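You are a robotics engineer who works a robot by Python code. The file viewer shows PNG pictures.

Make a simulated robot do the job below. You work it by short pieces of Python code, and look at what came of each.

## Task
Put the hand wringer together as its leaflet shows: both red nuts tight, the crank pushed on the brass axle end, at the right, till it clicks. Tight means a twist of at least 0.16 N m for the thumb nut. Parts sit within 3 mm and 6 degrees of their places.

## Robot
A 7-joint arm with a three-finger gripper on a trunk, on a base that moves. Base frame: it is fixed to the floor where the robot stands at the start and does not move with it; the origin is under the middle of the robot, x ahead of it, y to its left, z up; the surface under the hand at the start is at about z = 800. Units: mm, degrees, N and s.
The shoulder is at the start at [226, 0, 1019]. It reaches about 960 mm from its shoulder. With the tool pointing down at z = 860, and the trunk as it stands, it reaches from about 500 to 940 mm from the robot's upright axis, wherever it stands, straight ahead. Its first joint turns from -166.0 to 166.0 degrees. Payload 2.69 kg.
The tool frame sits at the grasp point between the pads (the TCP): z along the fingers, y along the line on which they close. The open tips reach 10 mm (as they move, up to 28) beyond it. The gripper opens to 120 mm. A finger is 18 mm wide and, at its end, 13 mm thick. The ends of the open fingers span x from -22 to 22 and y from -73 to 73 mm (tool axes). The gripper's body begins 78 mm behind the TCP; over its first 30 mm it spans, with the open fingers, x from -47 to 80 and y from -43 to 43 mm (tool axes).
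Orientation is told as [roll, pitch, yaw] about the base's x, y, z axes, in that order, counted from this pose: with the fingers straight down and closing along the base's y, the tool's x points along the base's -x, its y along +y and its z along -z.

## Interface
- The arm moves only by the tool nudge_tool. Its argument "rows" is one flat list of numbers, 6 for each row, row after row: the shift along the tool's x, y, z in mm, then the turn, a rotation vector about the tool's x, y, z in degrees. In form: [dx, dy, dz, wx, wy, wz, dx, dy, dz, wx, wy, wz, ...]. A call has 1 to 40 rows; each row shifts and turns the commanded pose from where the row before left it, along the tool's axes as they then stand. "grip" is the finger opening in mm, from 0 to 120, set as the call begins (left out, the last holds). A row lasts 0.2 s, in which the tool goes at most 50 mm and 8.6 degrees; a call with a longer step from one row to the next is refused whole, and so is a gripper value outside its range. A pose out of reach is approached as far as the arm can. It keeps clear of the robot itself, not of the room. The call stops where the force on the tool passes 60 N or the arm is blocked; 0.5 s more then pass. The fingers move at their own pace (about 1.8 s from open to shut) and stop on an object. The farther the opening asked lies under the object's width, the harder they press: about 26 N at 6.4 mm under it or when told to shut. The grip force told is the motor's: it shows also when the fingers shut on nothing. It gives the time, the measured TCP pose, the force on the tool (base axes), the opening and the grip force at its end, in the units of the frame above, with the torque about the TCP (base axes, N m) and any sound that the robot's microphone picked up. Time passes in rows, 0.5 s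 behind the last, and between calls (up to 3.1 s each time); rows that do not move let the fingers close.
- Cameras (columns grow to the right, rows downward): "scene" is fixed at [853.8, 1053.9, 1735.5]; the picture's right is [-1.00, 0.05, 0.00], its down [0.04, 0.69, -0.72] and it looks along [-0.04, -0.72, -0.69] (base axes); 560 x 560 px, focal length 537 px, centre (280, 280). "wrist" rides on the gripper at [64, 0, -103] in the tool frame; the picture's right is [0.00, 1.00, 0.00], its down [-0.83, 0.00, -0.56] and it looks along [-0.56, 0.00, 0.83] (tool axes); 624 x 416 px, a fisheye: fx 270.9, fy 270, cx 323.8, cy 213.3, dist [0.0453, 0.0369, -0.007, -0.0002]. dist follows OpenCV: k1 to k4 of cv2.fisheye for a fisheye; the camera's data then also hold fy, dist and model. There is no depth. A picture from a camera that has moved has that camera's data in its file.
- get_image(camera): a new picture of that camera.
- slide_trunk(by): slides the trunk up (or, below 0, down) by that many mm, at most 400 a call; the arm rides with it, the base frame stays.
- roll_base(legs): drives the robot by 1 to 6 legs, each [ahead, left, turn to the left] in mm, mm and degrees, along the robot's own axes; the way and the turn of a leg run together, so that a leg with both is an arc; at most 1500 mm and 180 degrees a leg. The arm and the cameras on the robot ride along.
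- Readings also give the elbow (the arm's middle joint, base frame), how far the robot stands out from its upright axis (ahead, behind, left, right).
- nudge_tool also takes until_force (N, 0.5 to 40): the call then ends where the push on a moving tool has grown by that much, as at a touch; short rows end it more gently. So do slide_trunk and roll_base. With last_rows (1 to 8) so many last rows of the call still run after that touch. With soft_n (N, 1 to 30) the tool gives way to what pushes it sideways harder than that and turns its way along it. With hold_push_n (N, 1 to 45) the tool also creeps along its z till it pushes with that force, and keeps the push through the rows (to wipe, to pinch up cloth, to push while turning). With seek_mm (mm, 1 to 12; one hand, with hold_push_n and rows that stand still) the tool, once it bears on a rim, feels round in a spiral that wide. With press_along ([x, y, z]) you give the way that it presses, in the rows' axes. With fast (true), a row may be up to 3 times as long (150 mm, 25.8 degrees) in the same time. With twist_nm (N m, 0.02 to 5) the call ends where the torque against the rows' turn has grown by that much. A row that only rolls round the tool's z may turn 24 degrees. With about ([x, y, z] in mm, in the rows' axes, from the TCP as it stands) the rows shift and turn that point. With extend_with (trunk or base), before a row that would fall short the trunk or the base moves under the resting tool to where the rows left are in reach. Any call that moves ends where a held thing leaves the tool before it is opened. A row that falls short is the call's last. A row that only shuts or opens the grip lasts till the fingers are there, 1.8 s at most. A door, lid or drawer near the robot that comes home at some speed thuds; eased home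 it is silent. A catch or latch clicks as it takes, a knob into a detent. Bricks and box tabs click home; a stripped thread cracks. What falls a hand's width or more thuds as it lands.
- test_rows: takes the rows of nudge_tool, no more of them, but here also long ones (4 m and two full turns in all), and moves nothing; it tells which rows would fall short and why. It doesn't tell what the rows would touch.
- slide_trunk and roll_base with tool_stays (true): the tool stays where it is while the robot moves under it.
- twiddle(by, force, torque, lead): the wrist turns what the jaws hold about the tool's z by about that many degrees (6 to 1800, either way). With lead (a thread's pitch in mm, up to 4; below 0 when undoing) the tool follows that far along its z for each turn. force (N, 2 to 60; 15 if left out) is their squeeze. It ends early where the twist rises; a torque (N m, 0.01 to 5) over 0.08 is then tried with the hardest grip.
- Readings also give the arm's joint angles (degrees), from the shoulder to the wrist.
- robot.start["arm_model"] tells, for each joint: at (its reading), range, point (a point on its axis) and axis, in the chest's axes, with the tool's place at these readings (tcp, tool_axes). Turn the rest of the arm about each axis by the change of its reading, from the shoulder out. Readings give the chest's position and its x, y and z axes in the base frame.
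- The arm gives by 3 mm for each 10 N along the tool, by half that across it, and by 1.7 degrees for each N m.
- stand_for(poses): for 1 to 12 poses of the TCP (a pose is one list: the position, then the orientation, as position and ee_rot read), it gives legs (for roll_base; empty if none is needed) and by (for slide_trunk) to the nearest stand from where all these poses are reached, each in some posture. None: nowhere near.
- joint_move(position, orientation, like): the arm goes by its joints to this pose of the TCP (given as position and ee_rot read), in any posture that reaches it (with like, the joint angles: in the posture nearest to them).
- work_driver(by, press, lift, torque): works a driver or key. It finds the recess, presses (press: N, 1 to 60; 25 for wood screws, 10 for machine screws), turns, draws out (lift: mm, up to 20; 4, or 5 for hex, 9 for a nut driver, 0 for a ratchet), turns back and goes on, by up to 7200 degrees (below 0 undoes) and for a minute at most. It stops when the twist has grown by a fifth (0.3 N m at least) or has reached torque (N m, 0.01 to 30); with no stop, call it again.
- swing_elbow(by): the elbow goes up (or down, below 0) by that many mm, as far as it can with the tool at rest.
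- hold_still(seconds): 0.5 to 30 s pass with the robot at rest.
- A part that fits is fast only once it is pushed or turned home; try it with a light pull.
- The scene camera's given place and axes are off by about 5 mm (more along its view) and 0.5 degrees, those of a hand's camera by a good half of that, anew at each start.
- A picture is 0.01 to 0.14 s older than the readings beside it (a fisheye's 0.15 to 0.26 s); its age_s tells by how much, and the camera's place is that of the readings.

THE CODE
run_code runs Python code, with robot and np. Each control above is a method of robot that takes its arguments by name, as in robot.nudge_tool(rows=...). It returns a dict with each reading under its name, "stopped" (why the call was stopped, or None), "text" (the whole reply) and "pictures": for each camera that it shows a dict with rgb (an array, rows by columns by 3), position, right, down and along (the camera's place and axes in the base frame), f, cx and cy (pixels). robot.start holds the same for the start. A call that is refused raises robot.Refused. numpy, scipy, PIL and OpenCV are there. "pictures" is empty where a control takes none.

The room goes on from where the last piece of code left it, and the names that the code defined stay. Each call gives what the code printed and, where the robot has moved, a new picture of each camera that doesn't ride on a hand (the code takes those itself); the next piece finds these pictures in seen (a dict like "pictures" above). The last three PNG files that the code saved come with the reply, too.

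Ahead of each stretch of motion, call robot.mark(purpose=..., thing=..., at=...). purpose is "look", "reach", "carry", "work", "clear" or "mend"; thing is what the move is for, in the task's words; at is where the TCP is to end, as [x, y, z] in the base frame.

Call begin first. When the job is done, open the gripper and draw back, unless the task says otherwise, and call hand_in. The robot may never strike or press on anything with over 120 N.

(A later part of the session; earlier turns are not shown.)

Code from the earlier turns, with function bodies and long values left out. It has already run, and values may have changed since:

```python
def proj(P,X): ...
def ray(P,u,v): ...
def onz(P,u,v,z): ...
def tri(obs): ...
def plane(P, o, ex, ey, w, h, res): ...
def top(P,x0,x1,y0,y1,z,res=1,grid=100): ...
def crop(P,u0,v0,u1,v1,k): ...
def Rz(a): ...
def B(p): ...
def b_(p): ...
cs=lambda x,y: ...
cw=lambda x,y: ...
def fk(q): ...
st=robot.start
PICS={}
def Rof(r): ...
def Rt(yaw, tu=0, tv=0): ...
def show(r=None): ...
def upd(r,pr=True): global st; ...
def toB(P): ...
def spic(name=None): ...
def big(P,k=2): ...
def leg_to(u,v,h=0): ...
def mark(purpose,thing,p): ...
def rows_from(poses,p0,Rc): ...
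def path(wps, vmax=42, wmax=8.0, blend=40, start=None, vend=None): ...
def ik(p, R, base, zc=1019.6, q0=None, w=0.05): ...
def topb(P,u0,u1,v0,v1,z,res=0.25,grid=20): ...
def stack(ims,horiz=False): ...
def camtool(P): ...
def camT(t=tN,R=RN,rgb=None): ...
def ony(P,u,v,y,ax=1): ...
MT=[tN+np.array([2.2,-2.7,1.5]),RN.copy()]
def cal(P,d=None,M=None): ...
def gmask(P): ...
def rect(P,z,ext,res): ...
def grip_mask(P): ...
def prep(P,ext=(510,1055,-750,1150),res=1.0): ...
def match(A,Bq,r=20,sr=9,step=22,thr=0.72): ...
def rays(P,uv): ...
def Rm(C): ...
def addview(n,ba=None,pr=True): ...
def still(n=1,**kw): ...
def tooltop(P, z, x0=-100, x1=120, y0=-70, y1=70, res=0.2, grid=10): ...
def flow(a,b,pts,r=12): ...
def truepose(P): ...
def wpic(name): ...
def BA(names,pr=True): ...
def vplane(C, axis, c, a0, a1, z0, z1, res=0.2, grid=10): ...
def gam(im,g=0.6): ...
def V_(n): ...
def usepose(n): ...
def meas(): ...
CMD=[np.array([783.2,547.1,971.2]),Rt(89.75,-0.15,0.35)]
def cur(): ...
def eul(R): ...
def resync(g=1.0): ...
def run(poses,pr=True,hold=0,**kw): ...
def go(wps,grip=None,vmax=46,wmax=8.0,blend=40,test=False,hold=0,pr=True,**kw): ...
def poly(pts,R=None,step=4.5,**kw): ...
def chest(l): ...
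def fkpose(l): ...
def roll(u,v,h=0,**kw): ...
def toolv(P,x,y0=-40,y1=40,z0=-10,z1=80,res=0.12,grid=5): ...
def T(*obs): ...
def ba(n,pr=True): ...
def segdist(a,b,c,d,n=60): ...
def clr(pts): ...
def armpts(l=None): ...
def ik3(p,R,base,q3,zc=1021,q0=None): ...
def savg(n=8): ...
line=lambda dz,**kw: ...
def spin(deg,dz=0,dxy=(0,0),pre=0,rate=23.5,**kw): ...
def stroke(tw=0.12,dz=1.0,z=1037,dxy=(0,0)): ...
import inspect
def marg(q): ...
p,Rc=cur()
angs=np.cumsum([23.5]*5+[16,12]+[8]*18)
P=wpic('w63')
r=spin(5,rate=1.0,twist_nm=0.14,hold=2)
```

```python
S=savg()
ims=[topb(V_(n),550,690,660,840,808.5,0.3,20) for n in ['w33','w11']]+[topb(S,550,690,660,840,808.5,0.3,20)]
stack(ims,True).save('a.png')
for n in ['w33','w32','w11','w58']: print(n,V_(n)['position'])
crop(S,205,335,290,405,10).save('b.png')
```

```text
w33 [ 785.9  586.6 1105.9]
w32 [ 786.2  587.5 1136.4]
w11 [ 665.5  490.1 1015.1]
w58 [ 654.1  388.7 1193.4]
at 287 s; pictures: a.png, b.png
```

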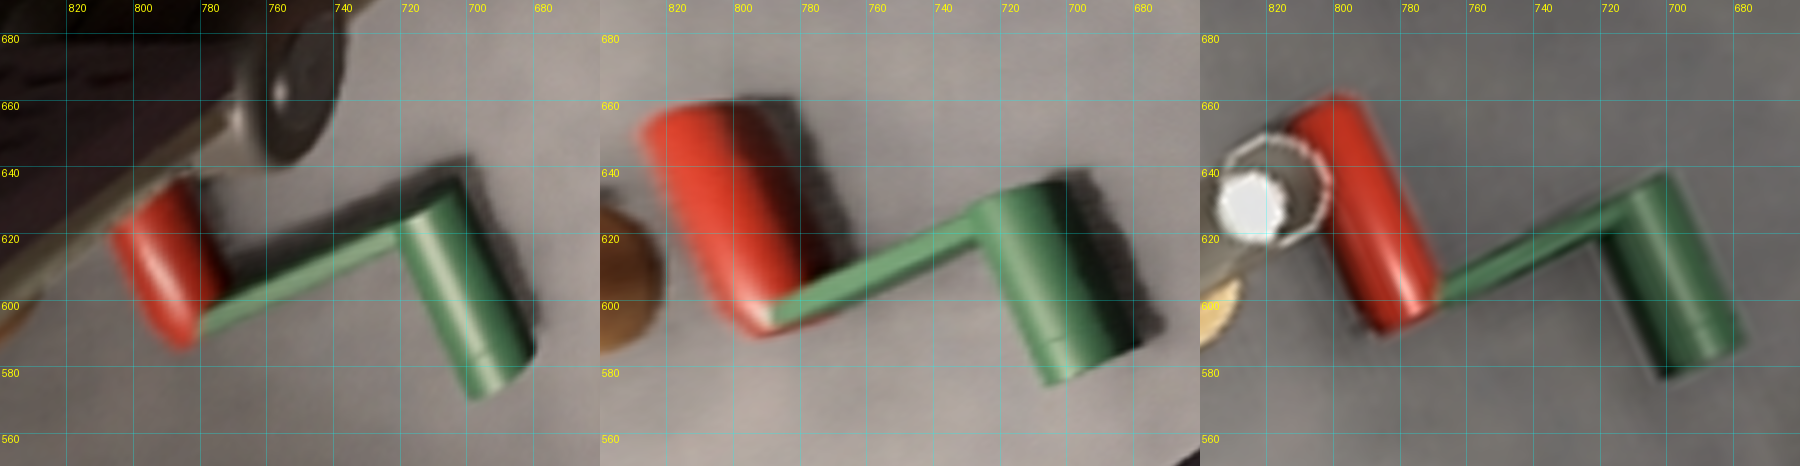

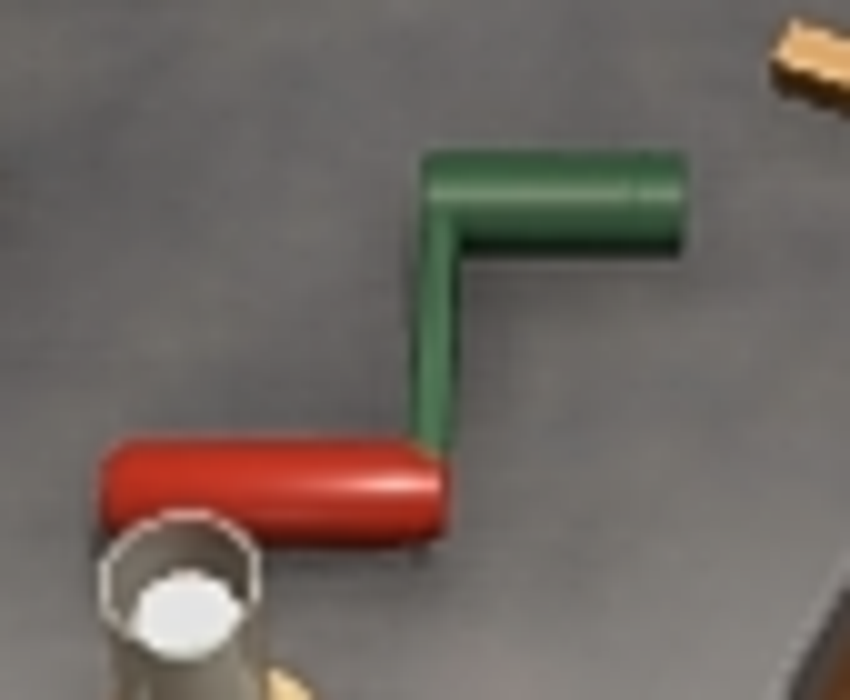

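```python
base=(36.6,611.3,0.5)
for zc in [950,920,890]:
    print(zc)
    for nm,p,R,q0 in [('pick',[608,702,831],Rt(204),[-60,100,85,120,80,88,-100]),('pre',[761,380,903],Rt(90,0,-78),[-30,100,100,130,150,90,-10]),('mount',[761,408,903],Rt(90,0,-78),[-30,100,100,130,150,90,-10])]:
        for q3 in [65,75,85,100]:
            q,e,pts=ik3(np.array(p,float),R,base,q3,zc,q0=q0); print('  ',nm,np.round(q).astype(int).tolist(),'e%.1f'%e,'m%.0f'%marg(q),np.round(pts[3]).astype(int).tolist(),np.round(pts[5]).astype(int).tolist())
go([([781.5,408.3,1080],None),([640,560,1075],Rt(150)),([608,702,990],Rt(204))],test=True)
```

```text
950
   pick [-73, 81, 65, 129, 81, 115, -79] e0.0 m0 [394, 948, 910] [608, 702, 1066]
   pick [-80, 101, 75, 129, 72, 95, -74] e0.0 m18 [353, 955, 1027] [608, 702, 1066]
   pick [-85, 124, 85, 129, 60, 73, -65] e0.0 m0 [322, 906, 1154] [608, 702, 1066]
   pick [-85, 124, 85, 129, 60, 73, -64] e0.4 m0 [323, 906, 1154] [608, 702, 1066]
   pre [-25, 94, 91, 132, 164, 106, -7] e1.3 m0 [604, 734, 973] [531, 380, 954]
   pre [-25, 94, 91, 132, 164, 106, -7] e0.8 m0 [604, 734, 975] [531, 380, 953]
   pre [-25, 94, 91, 132, 164, 106, -8] e0.3 m0 [604, 734, 976] [531, 380, 952]
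   pre [-23, 112, 100, 132, 152, 99, -25] e0.0 m12 [585, 714, 1080] [531, 380, 952]
   mount [-30, 94, 91, 136, 164, 104, -7] e1.4 m0 [591, 764, 975] [531, 408, 954]
   mount [-30, 95, 91, 136, 164, 104, -7] e0.9 m0 [591, 764, 978] [531, 408, 953]
   mount [-30, 95, 92, 136, 164, 104, -8] e0.4 m0 [591, 764, 980] [531, 408, 953]
   mount [-28, 114, 100, 136, 153, 97, -26] e0.0 m10 [572, 740, 1090] [531, 408, 952]
920
   pick [-75, 90, 65, 127, 74, 110, -78] e0.0 m5 [383, 954, 937] [608, 702, 1066]
   pick [-83, 112, 75, 127, 64, 88, -70] e0.0 m12 [334, 938, 1062] [608, 702, 1066]
   pick [-86, 124, 80, 127, 57, 77, -64] e0.1 m0 [315, 906, 1126] [608, 702, 1066]
   pick [-86, 124, 80, 127, 57, 77, -64] e0.5 m0 [316, 906, 1126] [609, 702, 1066]
   pre [-24, 91, 84, 132, 164, 108, 0] e0.9 m0 [604, 733, 928] [531, 380, 954]
   pre [-24, 91, 85, 132, 164, 108, 0] e0.5 m0 [604, 733, 929] [531, 380, 953]
   pre [-25, 91, 85, 132, 164, 108, -1] e0.0 m0 [604, 734, 932] [531, 380, 952]
   pre [-23, 123, 100, 132, 144, 93, -30] e0.0 m1 [556, 703, 1112] [531, 380, 952]
   mount [-30, 90, 84, 135, 164, 106, 1] e1.0 m0 [592, 763, 924] [531, 408, 954]
   mount [-30, 90, 84, 135, 164, 106, 1] e0.5 m0 [592, 764, 926] [531, 408, 953]
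   mount [-30, 92, 85, 135, 163, 105, -1] e0.0 m1 [592, 764, 936] [531, 408, 952]
   mount [-29, 124, 99, 135, 145, 91, -30] e0.0 m0 [544, 730, 1117] [531, 408, 952]
890
   pick [-78, 99, 65, 125, 68, 105, -76] e0.0 m10 [368, 952, 963] [608, 702, 1066]
   pick [-87, 123, 75, 125, 55, 83, -64] e0.0 m1 [312, 909, 1092] [608, 702, 1066]
   pick [-87, 124, 76, 125, 54, 82, -63] e0.2 m0 [311, 905, 1099] [608, 702, 1066]
   pick [-87, 124, 76, 124, 54, 82, -63] e0.6 m0 [311, 905, 1099] [609, 702, 1066]
   pre [-23, 88, 78, 131, 164, 109, 7] e0.6 m0 [607, 727, 886] [531, 380, 953]
   pre [-23, 88, 78, 131, 164, 109, 6] e0.2 m0 [607, 728, 887] [531, 380, 952]
   pre [-26, 103, 85, 131, 153, 104, -8] e0.0 m11 [593, 736, 976] [531, 380, 952]
   pre [-26, 124, 94, 131, 141, 93, -26] e0.2 m0 [548, 714, 1089] [531, 380, 952]
   mount [-28, 87, 77, 135, 164, 108, 8] e0.6 m0 [596, 756, 877] [531, 408, 953]
   mount [-28, 87, 77, 135, 164, 108, 8] e0.1 m0 [595, 756, 879] [531, 408, 952]
   mount [-31, 105, 85, 135, 152, 101, -10] e0.0 m12 [576, 765, 989] [531, 408, 952]
   mount [-32, 124, 93, 135, 142, 91, -26] e0.2 m0 [536, 742, 1090] [531, 408, 952]
21 every row is in reach
at 287 s; pictures: scene
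```

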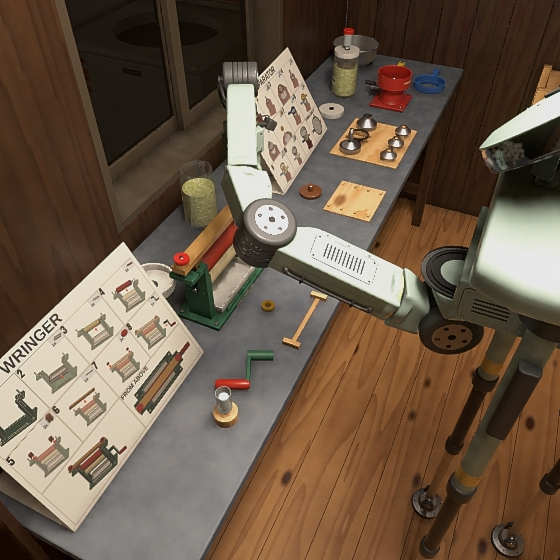

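```python
mark('clear','second red nut',[781.5,408.3,1075])
still(1,grip=50)
P=wpic('w64'); crop(P,220,110,440,300,4).save('c.png')
mark('reach','crank',[608,702,831])
r=go([([781.5,408.3,1080],Rt(66)),([640,560,1075],Rt(150)),([608,702,975],Rt(204))],blend=35)
c0,_=chest(st); r=upd(robot.slide_trunk(by=-75)); c1,_=chest(st); CMD[0]=CMD[0]+(c1-c0); print(meas()[0]-CMD[0]); resync(0.4)
P=wpic('w65'); big(P).save('a.png')
topb(V_('w65'),560,680,660,820,808.5,0.16,10).save('b.png')
```

```text
t 288.0 tcp [ 781.2  408.1 1035.1] yaw,tu,tv [61.7  0.4 -0.2] F [-1.  -0.2 -0.7] T [-0.01, -0.0, 0.01] gap 50.0 0.1 stop None
   q [-18.5, 110.2, 75.2, 75.5, 73.5, 108.6, 56.3] elbow [ 591.5  693.6 1146. ] base [ 36.6 611.3] 0.5 trunk [-591.0, 22.0]
    ['mean force: [0.99, -0.29, 0.14]', "joints allow a turn about the tool's z of: [110.0, -230.0]"]
t 292.5 tcp [607.2 703.3 975. ] yaw,tu,tv [-156.1    0.1    0.1] F [0.1 0.6 0.3] T [0.02, -0.04, -0.01] gap 50.0 0.1 stop None
   q [-81.9, 110.7, 67.8, 122.8, 60.4, 96.2, -70.1] elbow [ 341.7  936.3 1155. ] base [ 36.6 611.3] 0.5 trunk [-591.0, 22.0]
    ["joints allow a turn about the tool's z of: [250.0, -10.0]"]
    off cmd [-0.2  0.4  0.2] [0.01, 0.17, -0.08]
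t 294.0 tcp [609.2 701.9 901. ] yaw,tu,tv [-156.2    0.1    0.2] F [ 0.7  0.2 -0.4] T [-0.01, 0.03, -0.04] gap 50.0 0.1 stop None
   q [-82.0, 111.0, 67.7, 122.8, 60.2, 96.2, -70.0] elbow [ 340.1  939.2 1084.4] base [ 36.6 611.3] 0.5 trunk [-516.0, 97.0]
[ 0.5 -1.2  1.8]
at 294 s; pictures: scene, c.png, a.png, b.png
```

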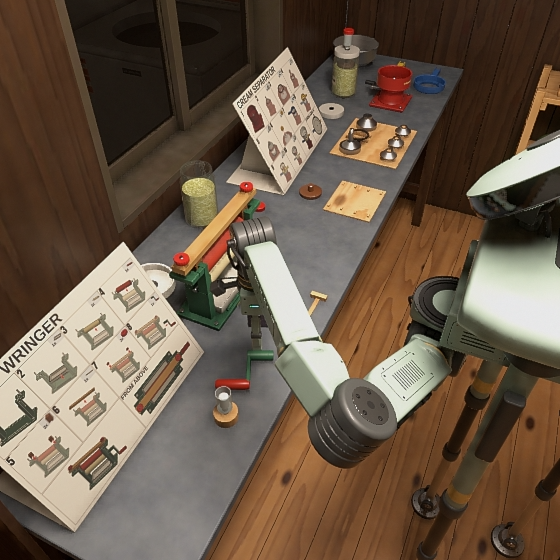

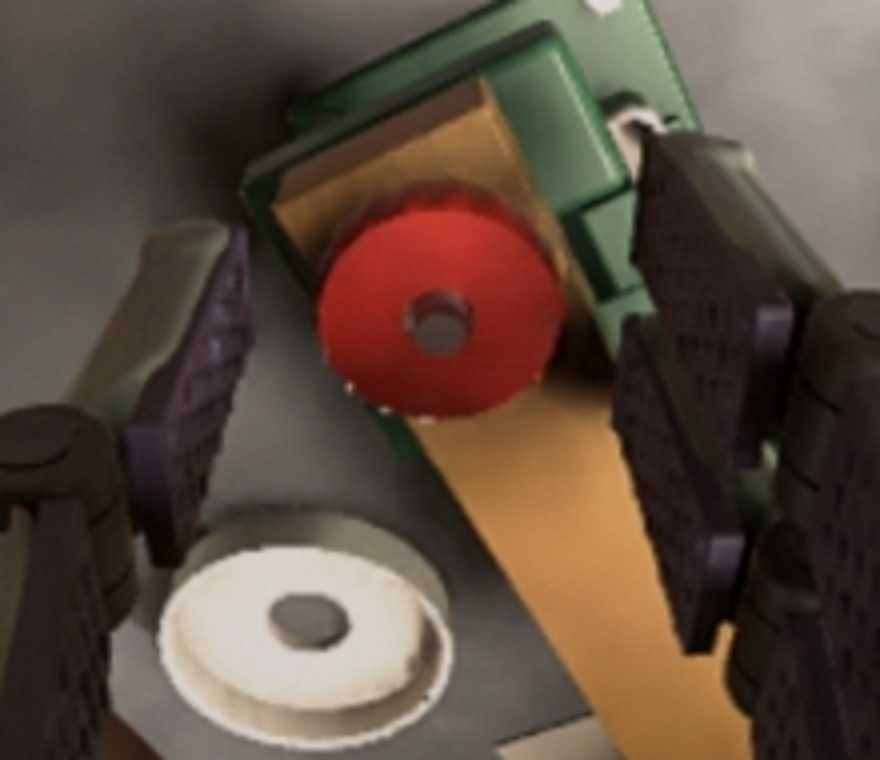

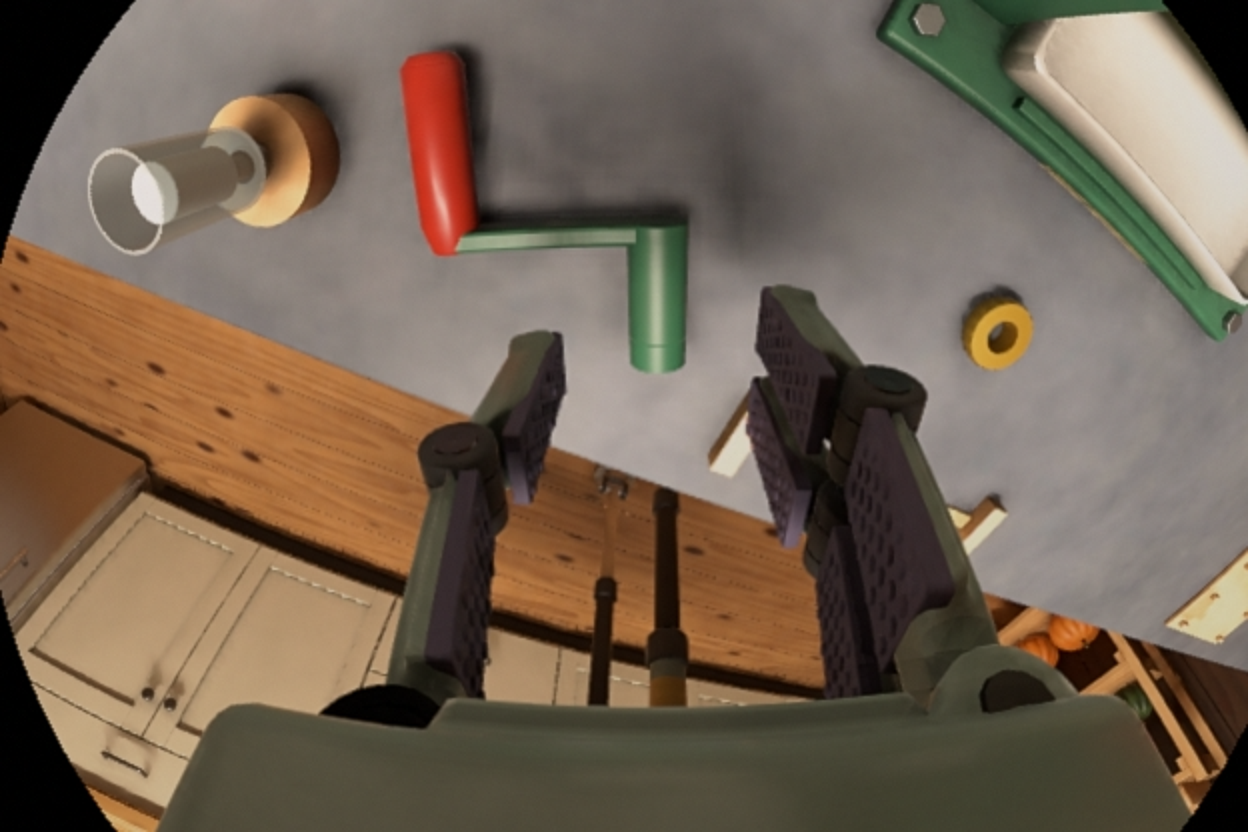

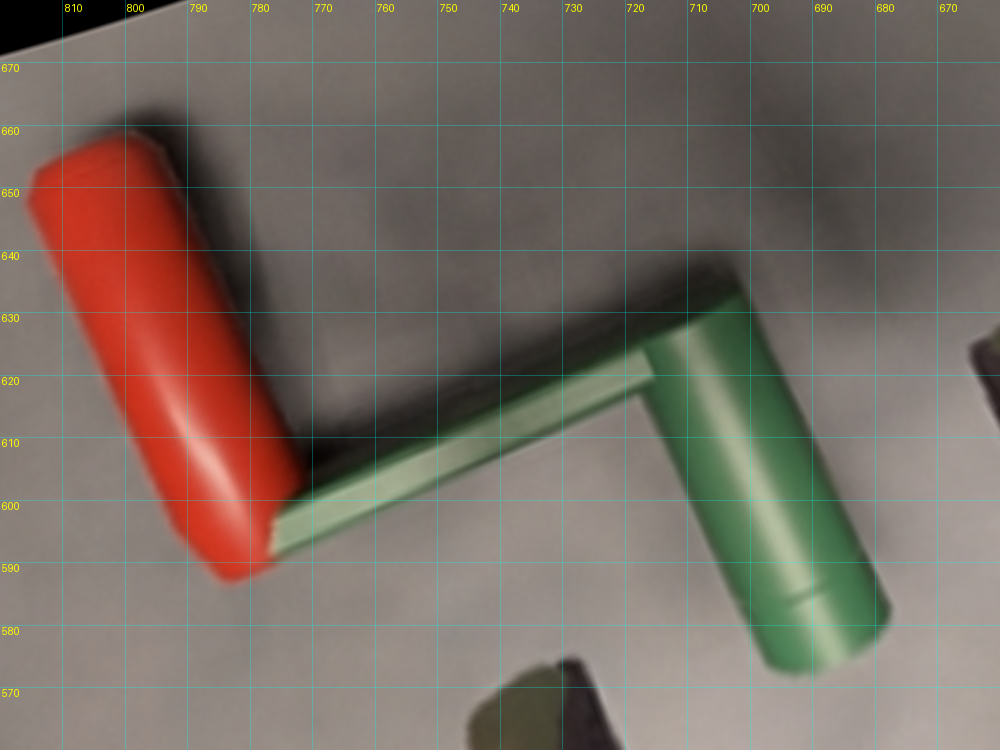

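```python
pm_,Rm=meas(); p,Rc=cur(); print(pm_,p,eul(Rm),eul(Rc))
tgt=np.array([607.4,701.0,0])+(p-pm_)*[1,1,0]*0.6
Rg=Rt(205.3)
r=go([([tgt[0],tgt[1],870],Rg),([tgt[0],tgt[1],831.5],Rg)],vmax=18,hold=1,grip=44)
P=wpic('w66'); tooltop(P,cur()[0][2]-809,-45,45,-45,45,0.12,10).save('a.png')
```

```text
[609.  702.  901.5] [608.2 703.4 899.8] [-156.07, 0.11, 0.2] [-156.08, 0.06, 0.11]
t 295.4 tcp [608.3 700.2 831.5] yaw,tu,tv [-154.8    0.2    0.1] F [-0.3  0.3  0.3] T [-0.01, 0.02, 0.04] gap 44.1 0.2 stop None
   q [-81.8, 107.5, 76.1, 128.3, 67.8, 89.8, -73.4] elbow [ 343.2  947.8 1059.3] base [ 36.6 611.3] 0.5 trunk [-516.0, 97.0]
    ["joints allow a turn about the tool's z of: [250.0, -40.0]"]
    off cmd [ 1.2 -0.9  0.1] [0.16, 0.1, -0.06]
Traceback (most recent call last):
  File "code95", line 5, in <module>
    P=wpic('w66'); tooltop(P,cur()[0][2]-809,-45,45,-45,45,0.12,10).save('a.png')
  File "code15", line 17, in wpic
    P['gap']=st['finger_gap']; PICS[name]=P; EST[0]=st; EST[1]=truepose(P); return P
                                                               ~~~~~~~~^^^
  File "code15", line 5, in truepose
    Rc=Rot.from_matrix(Rm(P)).as_matrix(); R2=Rc@RN.T; t2=P['position']-R2@tN
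                       ~~^^^
TypeError: 'numpy.ndarray' object is not callable
at 295 s; pictures: scene
```

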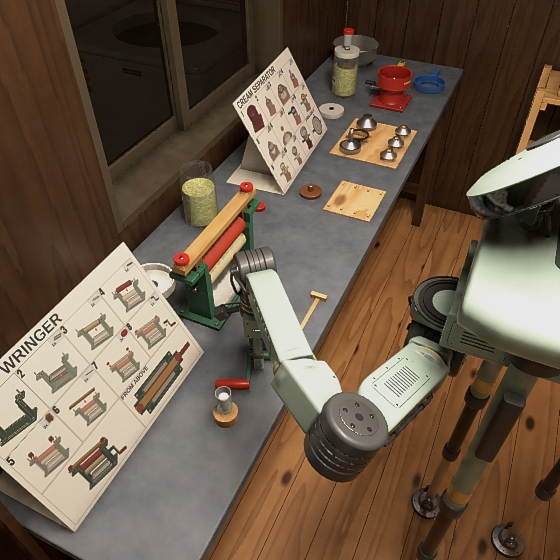

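```python
def Rm(C): return np.stack([C['right'],C['down'],C['along']],1)
P=wpic('w66'); tooltop(P,meas()[0][2]-809,-45,45,-45,45,0.12,10).save('a.png'); big(P).save('b.png'); print(meas()[0])
```

```text
[608.9 700.8 832. ]
at 295 s; pictures: a.png, b.png
```

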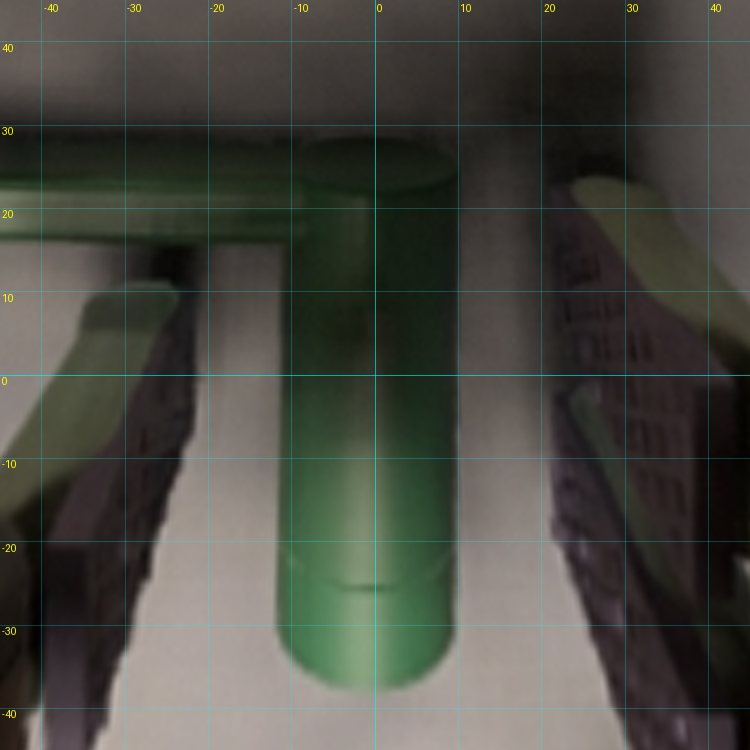

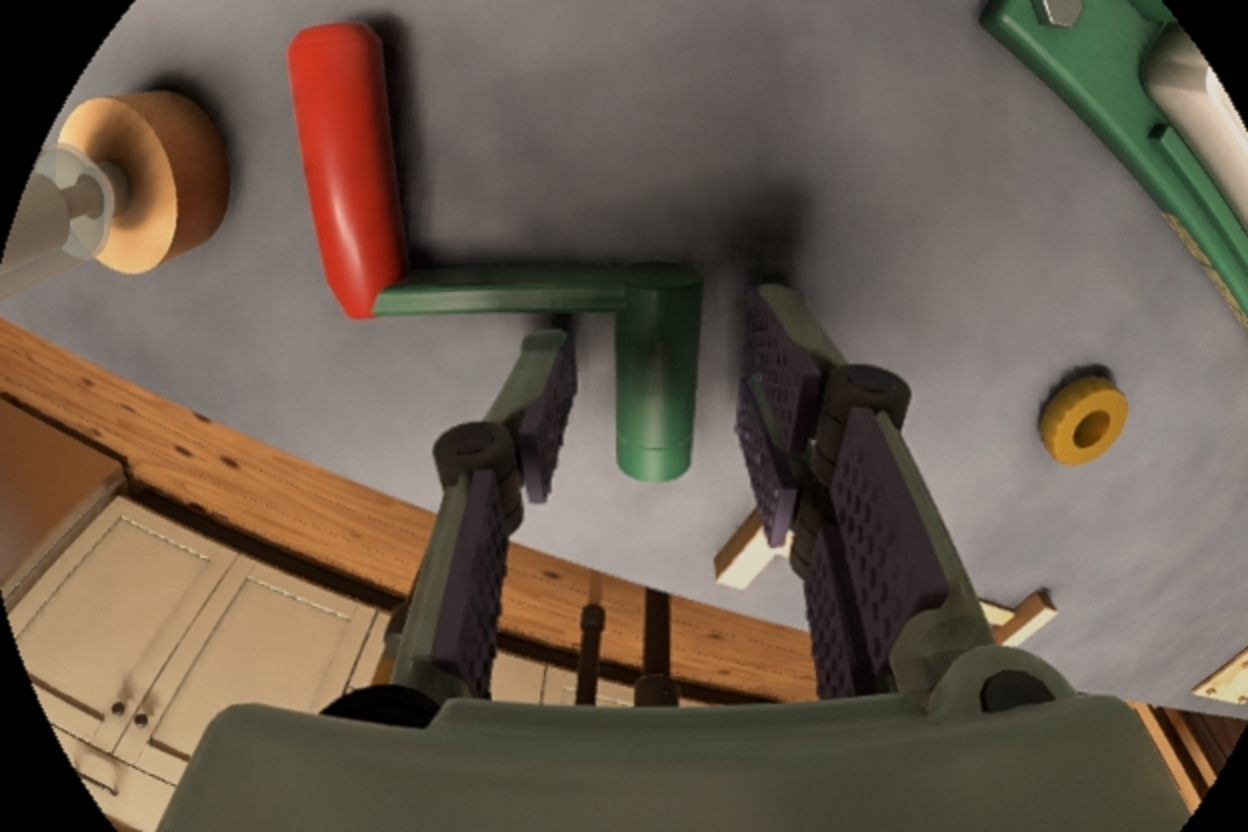

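```python
r=still(1,grip=8)
P=wpic('w67'); tooltop(P,meas()[0][2]-809,-45,45,-45,45,0.12,10).save('a.png'); print(meas()[0])
def tcp_for(hub_end,R,off=(-29.5,0,23)): return np.array(hub_end,float)-R@np.array(off,float)
Rk=Rt(90,0,-78)
pre=tcp_for([782.3,405,898],Rk); print(pre)
p,_=cur()
wps=[([p[0],p[1],900],None),([600,560,960],Rt(150,0,-15)),([640,385,940],Rt(95,0,-60)),(pre+[-50,0,10],Rk),(pre,Rk)]
go(wps,test=True)
```

```text
t 296.4 tcp [608.3 700.1 831.7] yaw,tu,tv [-154.8    0.2    0.1] F [-0.6  0.5 -0.7] T [0.0, 0.0, 0.02] gap 22.2 26.5 stop None
   q [-81.8, 107.5, 76.1, 128.3, 67.8, 89.8, -73.4] elbow [ 343.2  947.8 1059.3] base [ 36.6 611.3] 0.5 trunk [-516.0, 97.0]
    ['mean force: [-0.23, -0.13, -0.08]', "joints allow a turn about the tool's z of: [250.0, -40.0]"]
[608.9 700.7 832.1]
[759.8 375.5 902.8]
23 every row is in reach
at 296 s; pictures: scene, a.png
```

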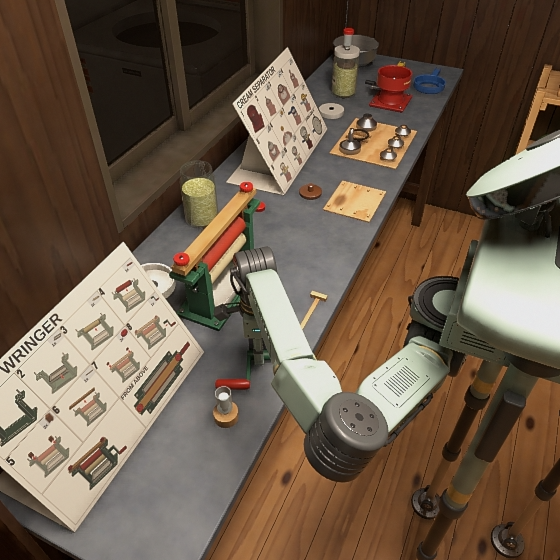

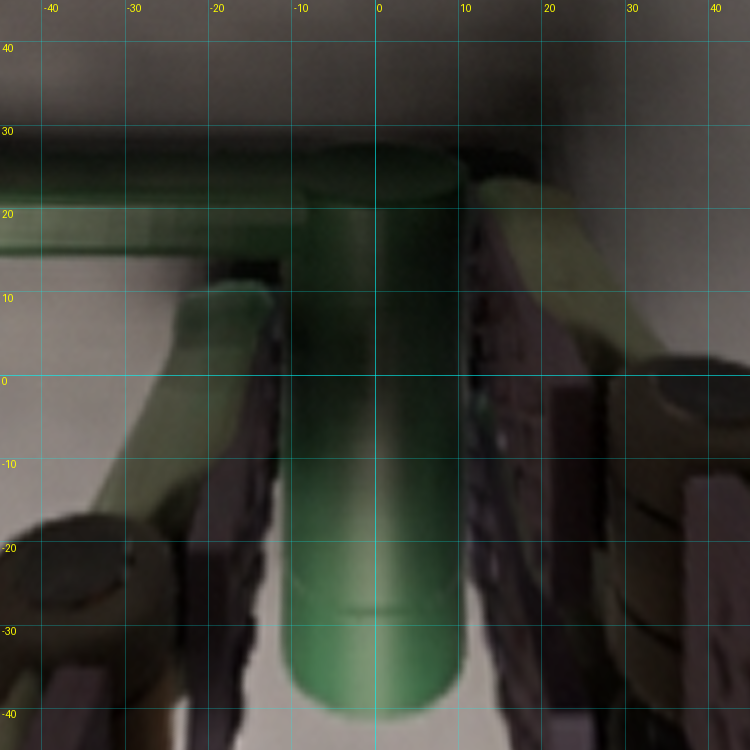

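```python
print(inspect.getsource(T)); print([n for n in ['proj','project','ray','plane','pix'] if n in globals()])
S=savg(); 
print(T(('w65',62.5,100),('s0',223.2,393.2)))
a=armpts(); q=st['joint angles']; c,Rc_=chest(st); ax=Rc_@fk(q)[3][3]; print(a[3],ax)
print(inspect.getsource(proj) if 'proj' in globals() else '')
crop(S,280,350,420,490,6).save('a.png')
rt=robot.test_rows(rows=rows_from(path(wps,46,8,40),*cur())); print({k:v for k,v in rt.items() if k not in('pictures',)})
```

```text
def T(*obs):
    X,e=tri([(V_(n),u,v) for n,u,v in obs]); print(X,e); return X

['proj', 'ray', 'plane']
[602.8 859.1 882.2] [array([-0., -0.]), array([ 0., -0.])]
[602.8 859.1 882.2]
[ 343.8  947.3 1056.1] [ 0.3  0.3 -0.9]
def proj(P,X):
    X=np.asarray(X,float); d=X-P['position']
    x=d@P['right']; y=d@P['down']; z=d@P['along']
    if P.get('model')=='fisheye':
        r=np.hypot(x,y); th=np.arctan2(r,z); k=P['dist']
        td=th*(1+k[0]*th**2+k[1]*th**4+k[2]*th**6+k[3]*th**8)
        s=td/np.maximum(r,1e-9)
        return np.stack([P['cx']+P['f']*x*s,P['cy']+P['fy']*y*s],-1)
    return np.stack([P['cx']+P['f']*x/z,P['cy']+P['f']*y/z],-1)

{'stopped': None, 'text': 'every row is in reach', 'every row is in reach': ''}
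at 296 s; pictures: scene, a.png
```

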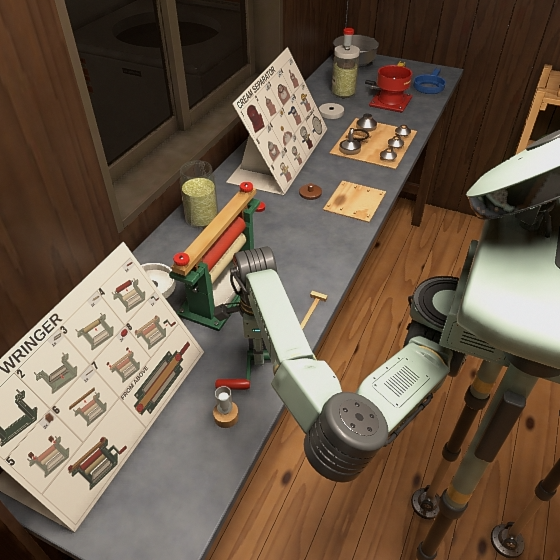

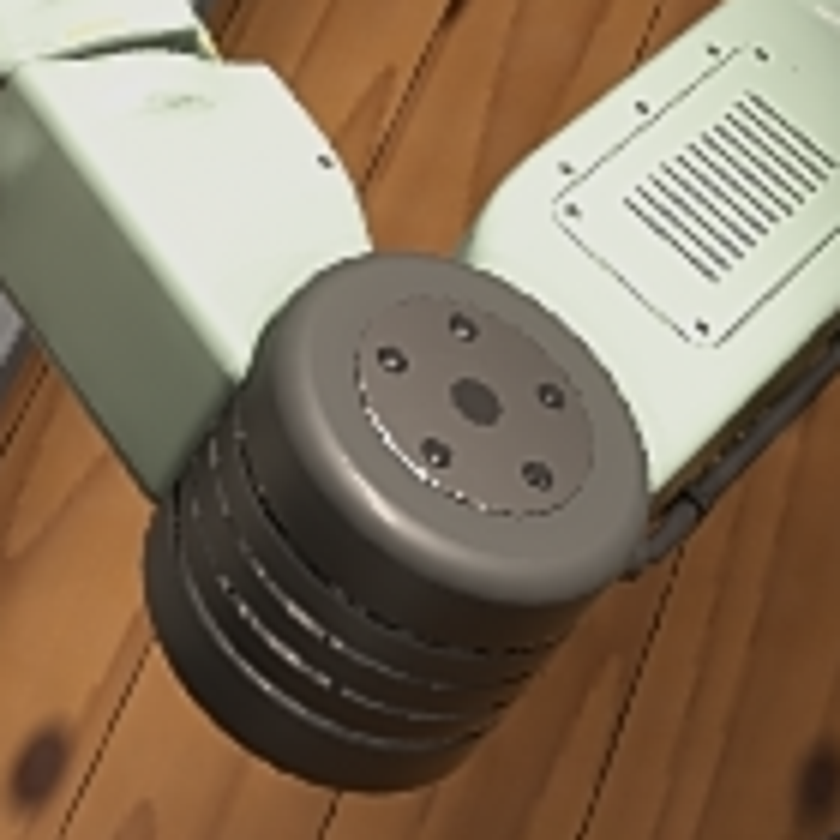

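```python
mark('carry','crank to the brass axle end',pre)
p,_=cur()
wps=[([p[0],p[1]-4,925],None),([620,560,985],Rt(150,0,-15)),([660,385,955],Rt(95,0,-58)),(pre+[-45,0,10],Rk),(pre,Rk)]
go(wps,test=True)
r=go(wps,hold=2)
P=wpic('w68'); big(P).save('a.png')
```

```text
23 every row is in reach
t 301.5 tcp [759.8 372.9 903. ] yaw,tu,tv [ 90.1   0.2 -77.9] F [-0.8 -0.8 -1.7] T [0.03, 0.04, 0.03] gap 22.2 26.4 stop None
   q [-21.8, 115.0, 99.2, 131.9, 149.3, 98.6, -26.0] elbow [ 582.4  706.1 1085.9] base [ 36.6 611.3] 0.5 trunk [-516.0, 97.0]
    ['mean force: [0.32, -0.4, -1.7]', "joints allow a turn about the tool's z of: [200.0, -160.0]"]
    off cmd [-0.3 -2.2  0.5] [-0.14, 0.06, 0.13]
at 302 s; pictures: scene, a.png
```

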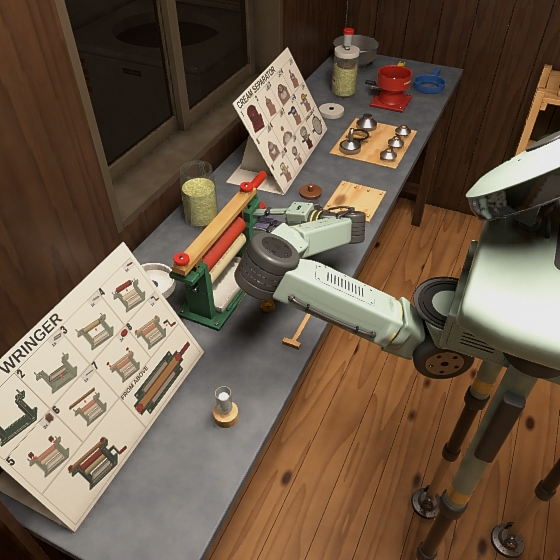

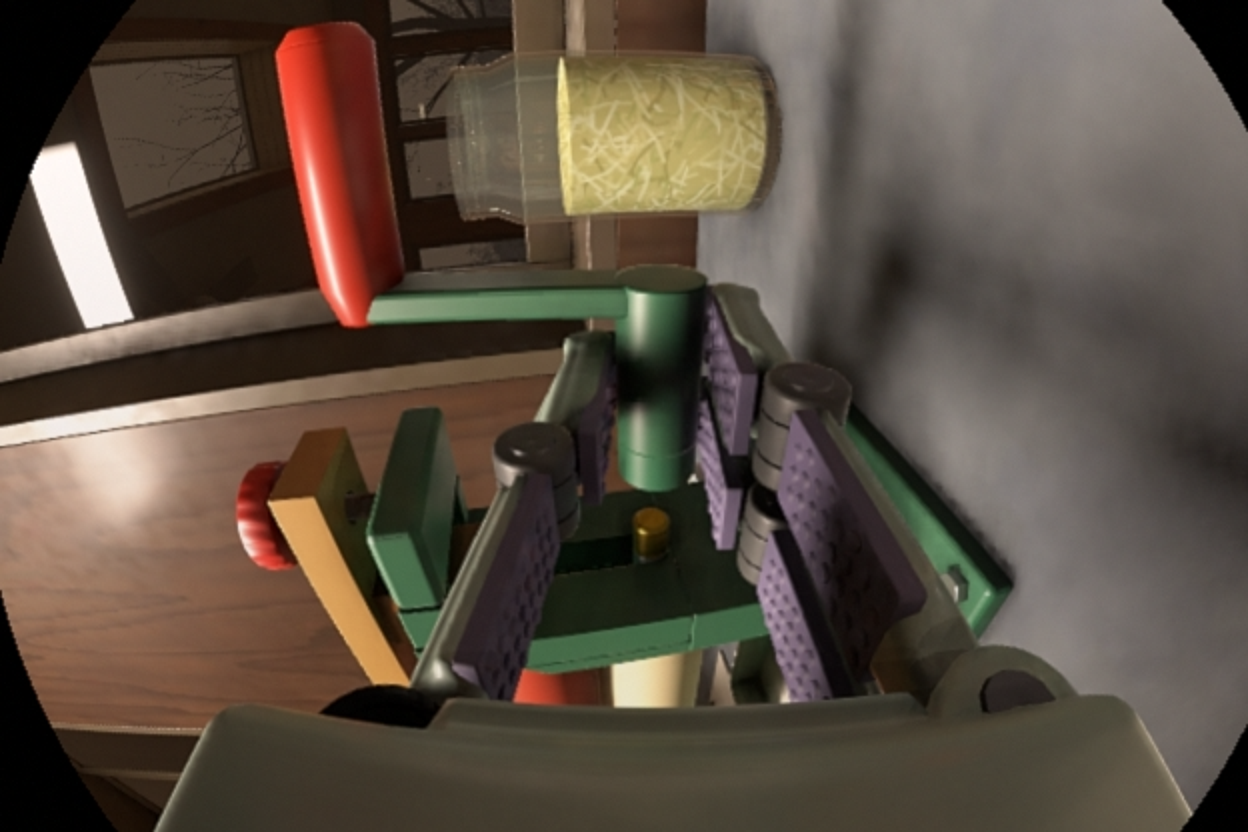

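```python
stack([gam(tooltop(PICS['w68'],20,-85,35,-25,25,0.11,10),0.7),gam(tooltop(PICS['w66'],23,-85,35,-25,25,0.11,10),0.7)],True).save('a.png')
gam(crop(PICS['w68'],295,215,365,295,13),0.6).save('b.png')
print(meas(), V_('w68')['position'])
```

```text
(array([759.7, 373.6, 903.4]), array([[ 0. , -0.2,  1. ],
       [-1. , -0. ,  0. ],
       [ 0. , -1. , -0.2]])) [661.6 308.7 928.2]
at 302 s; pictures: a.png, b.png
```

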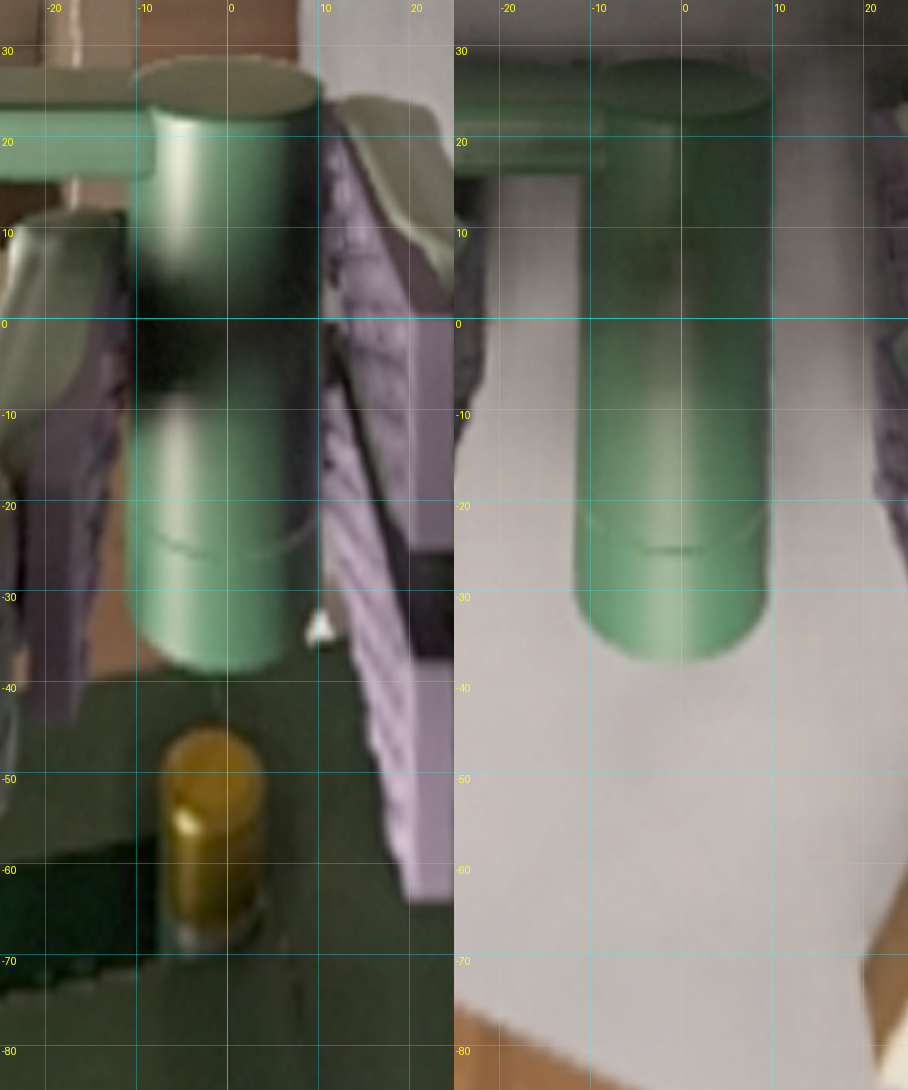

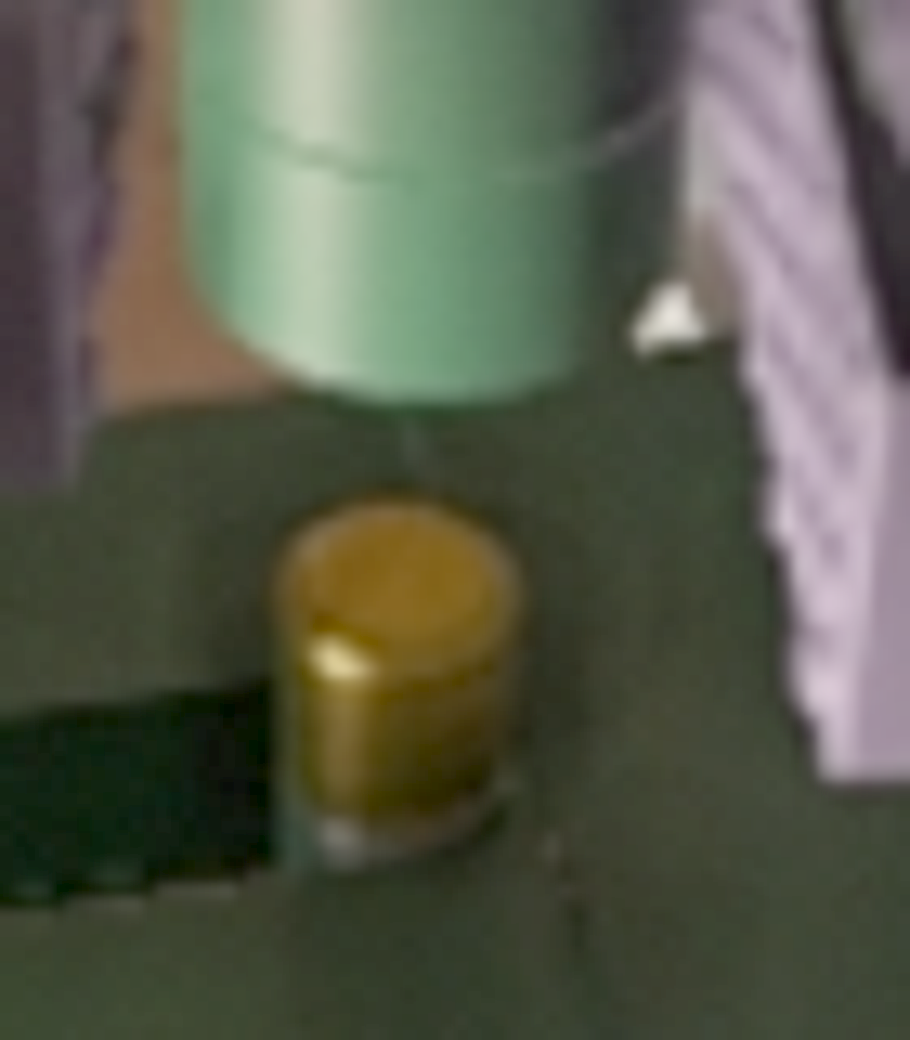

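```python
from scipy.ndimage import map_coordinates, gaussian_filter1d
import matplotlib; matplotlib.use('Agg'); import matplotlib.pyplot as plt
fig,axs=plt.subplots(4,1,figsize=(13,11))
for ax,n,zt,y0 in zip(axs,['w65','w66','w67','w68'],[901.5-820,832-820,832-820,9],[None,-0.9,-0.2,-0.3]):
    C=camT(*MT,PICS[n]['rgb']); xs=np.arange(-50,35,0.1)
    if y0 is None:
        tp,tR=truepose(PICS[n]); y0=(tR.T@(np.array([607.4,701,820])-tp))[1]; print(y0,tp)
    pr=[]
    for dy in np.arange(-1.5,1.6,0.5):
        uv=proj(C,np.stack([xs,np.full_like(xs,y0+dy),np.full_like(xs,zt)],1))
        pr.append([map_coordinates(C['rgb'][:,:,k].astype(float),[uv[:,1],uv[:,0]],order=3) for k in range(3)])
    pr=np.mean(pr,0)
    for k,c in enumerate('rgb'): ax.plot(xs,pr[k],c)
    ax.set_title(n); ax.set_xticks(np.arange(-50,36,2)); ax.grid()
plt.tight_layout(); plt.savefig('a.png',dpi=95)
stack([crop(PICS[n],510,180,590,260,6) for n in ['w66','w67']],True).save('b.png')
```

```text
Traceback (most recent call last):
  File "code102", line 2, in <module>
    import matplotlib; matplotlib.use('Agg'); import matplotlib.pyplot as plt
    ^^^^^^^^^^^^^^^^^
ModuleNotFoundError: No module named 'matplotlib'
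at 302 s; pictures: none, as the robot has not moved
```

```python
ims=[]
for n,zt in zip(['w65','w66','w67','w68'],[901.5-820,12,12,12]):
    ims.append(gam(tooltop(PICS[n],zt,-40,35,-13,13,0.075,5),0.65))
stack(ims,True).save('a.png')
stack([crop(PICS[n],510,180,590,260,6) for n in ['w66','w67']],True).save('b.png')
import cv2
def shift(a,b,box):
    u0,v0,u1,v1=box; A=cv2.cvtColor(PICS[a]['rgb'],cv2.COLOR_RGB2GRAY).astype(np.float32)[v0:v1,u0:u1]; Bm=cv2.cvtColor(PICS[b]['rgb'],cv2.COLOR_RGB2GRAY).astype(np.float32)[v0:v1,u0:u1]
    W=np.eye(2,3,dtype=np.float32); cc,W=cv2.findTransformECC(A,Bm,W,cv2.MOTION_TRANSLATION); return round(cc,3),W[:,2].round(2).tolist()
print(shift('w66','w67',(510,180,590,250)),shift('w66','w67',(20,35,125,145)),shift('w66','w67',(135,5,200,60)),shift('w66','w67',(150,120,215,170)),shift('w67','w68',(135,5,200,60)))
```

```text
(0.996, [3.069999933242798, 2.6500000953674316]) (0.964, [-4.769999980926514, 2.7899999618530273]) (0.978, [-3.5999999046325684, 0.28999999165534973]) (0.989, [-2.819999933242798, 3.2799999713897705]) (0.715, [7.039999961853027, 15.100000381469727])
at 302 s; pictures: a.png, b.png
```

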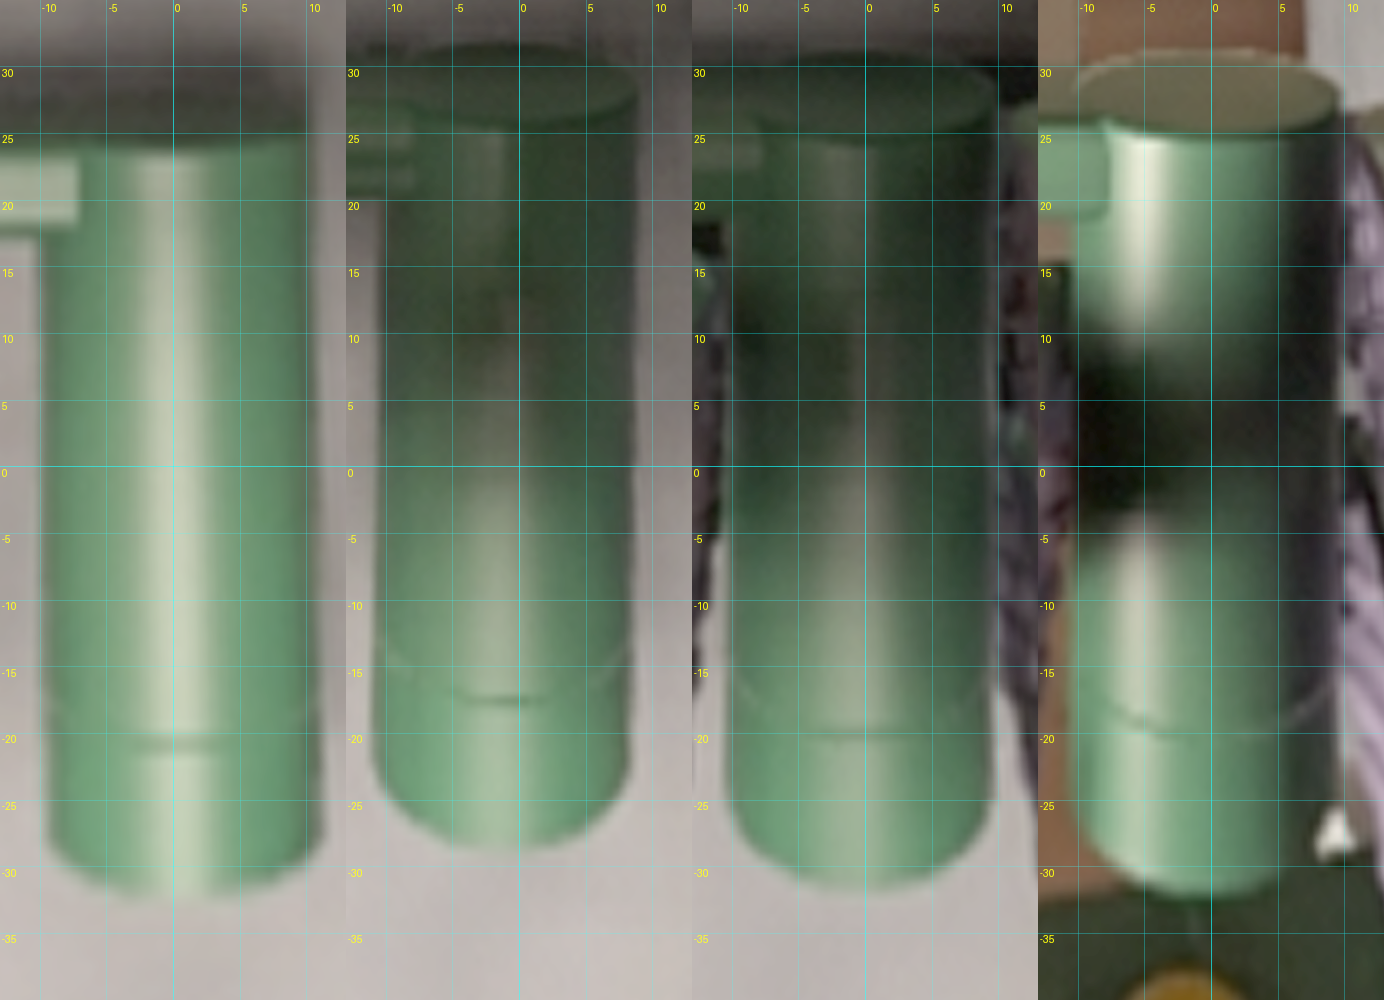

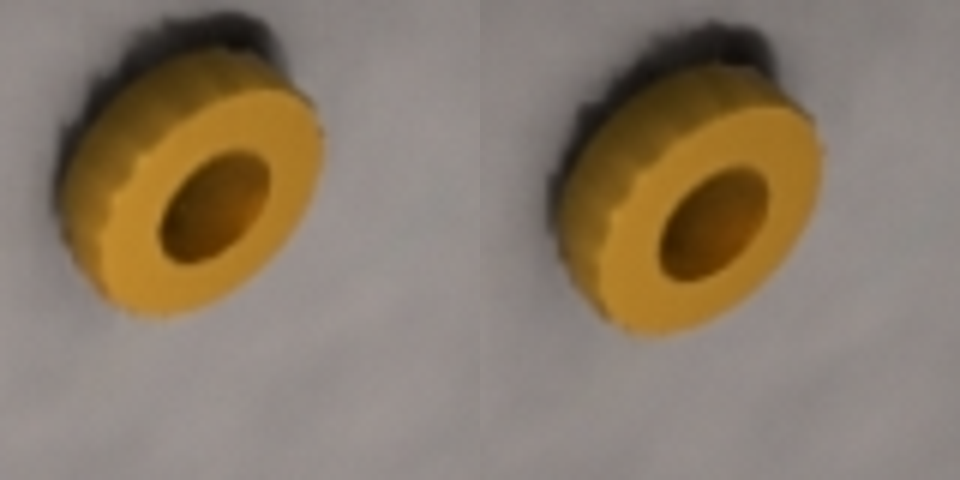

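```python
stack([gam(tooltop(PICS[n],23,-70,105,-100,20,0.17,10),0.7) for n in ['w67','w68']],True).save('a.png')
C=V_('w68')
stack([gam(vplane(C,'v',427.5,765,800,880,915,0.06,5),0.6),gam(vplane(C,'v',439.5,745,820,870,915,0.09,5),0.5)],True).save('b.png')
```

```text
at 302 s; pictures: a.png, b.png
```

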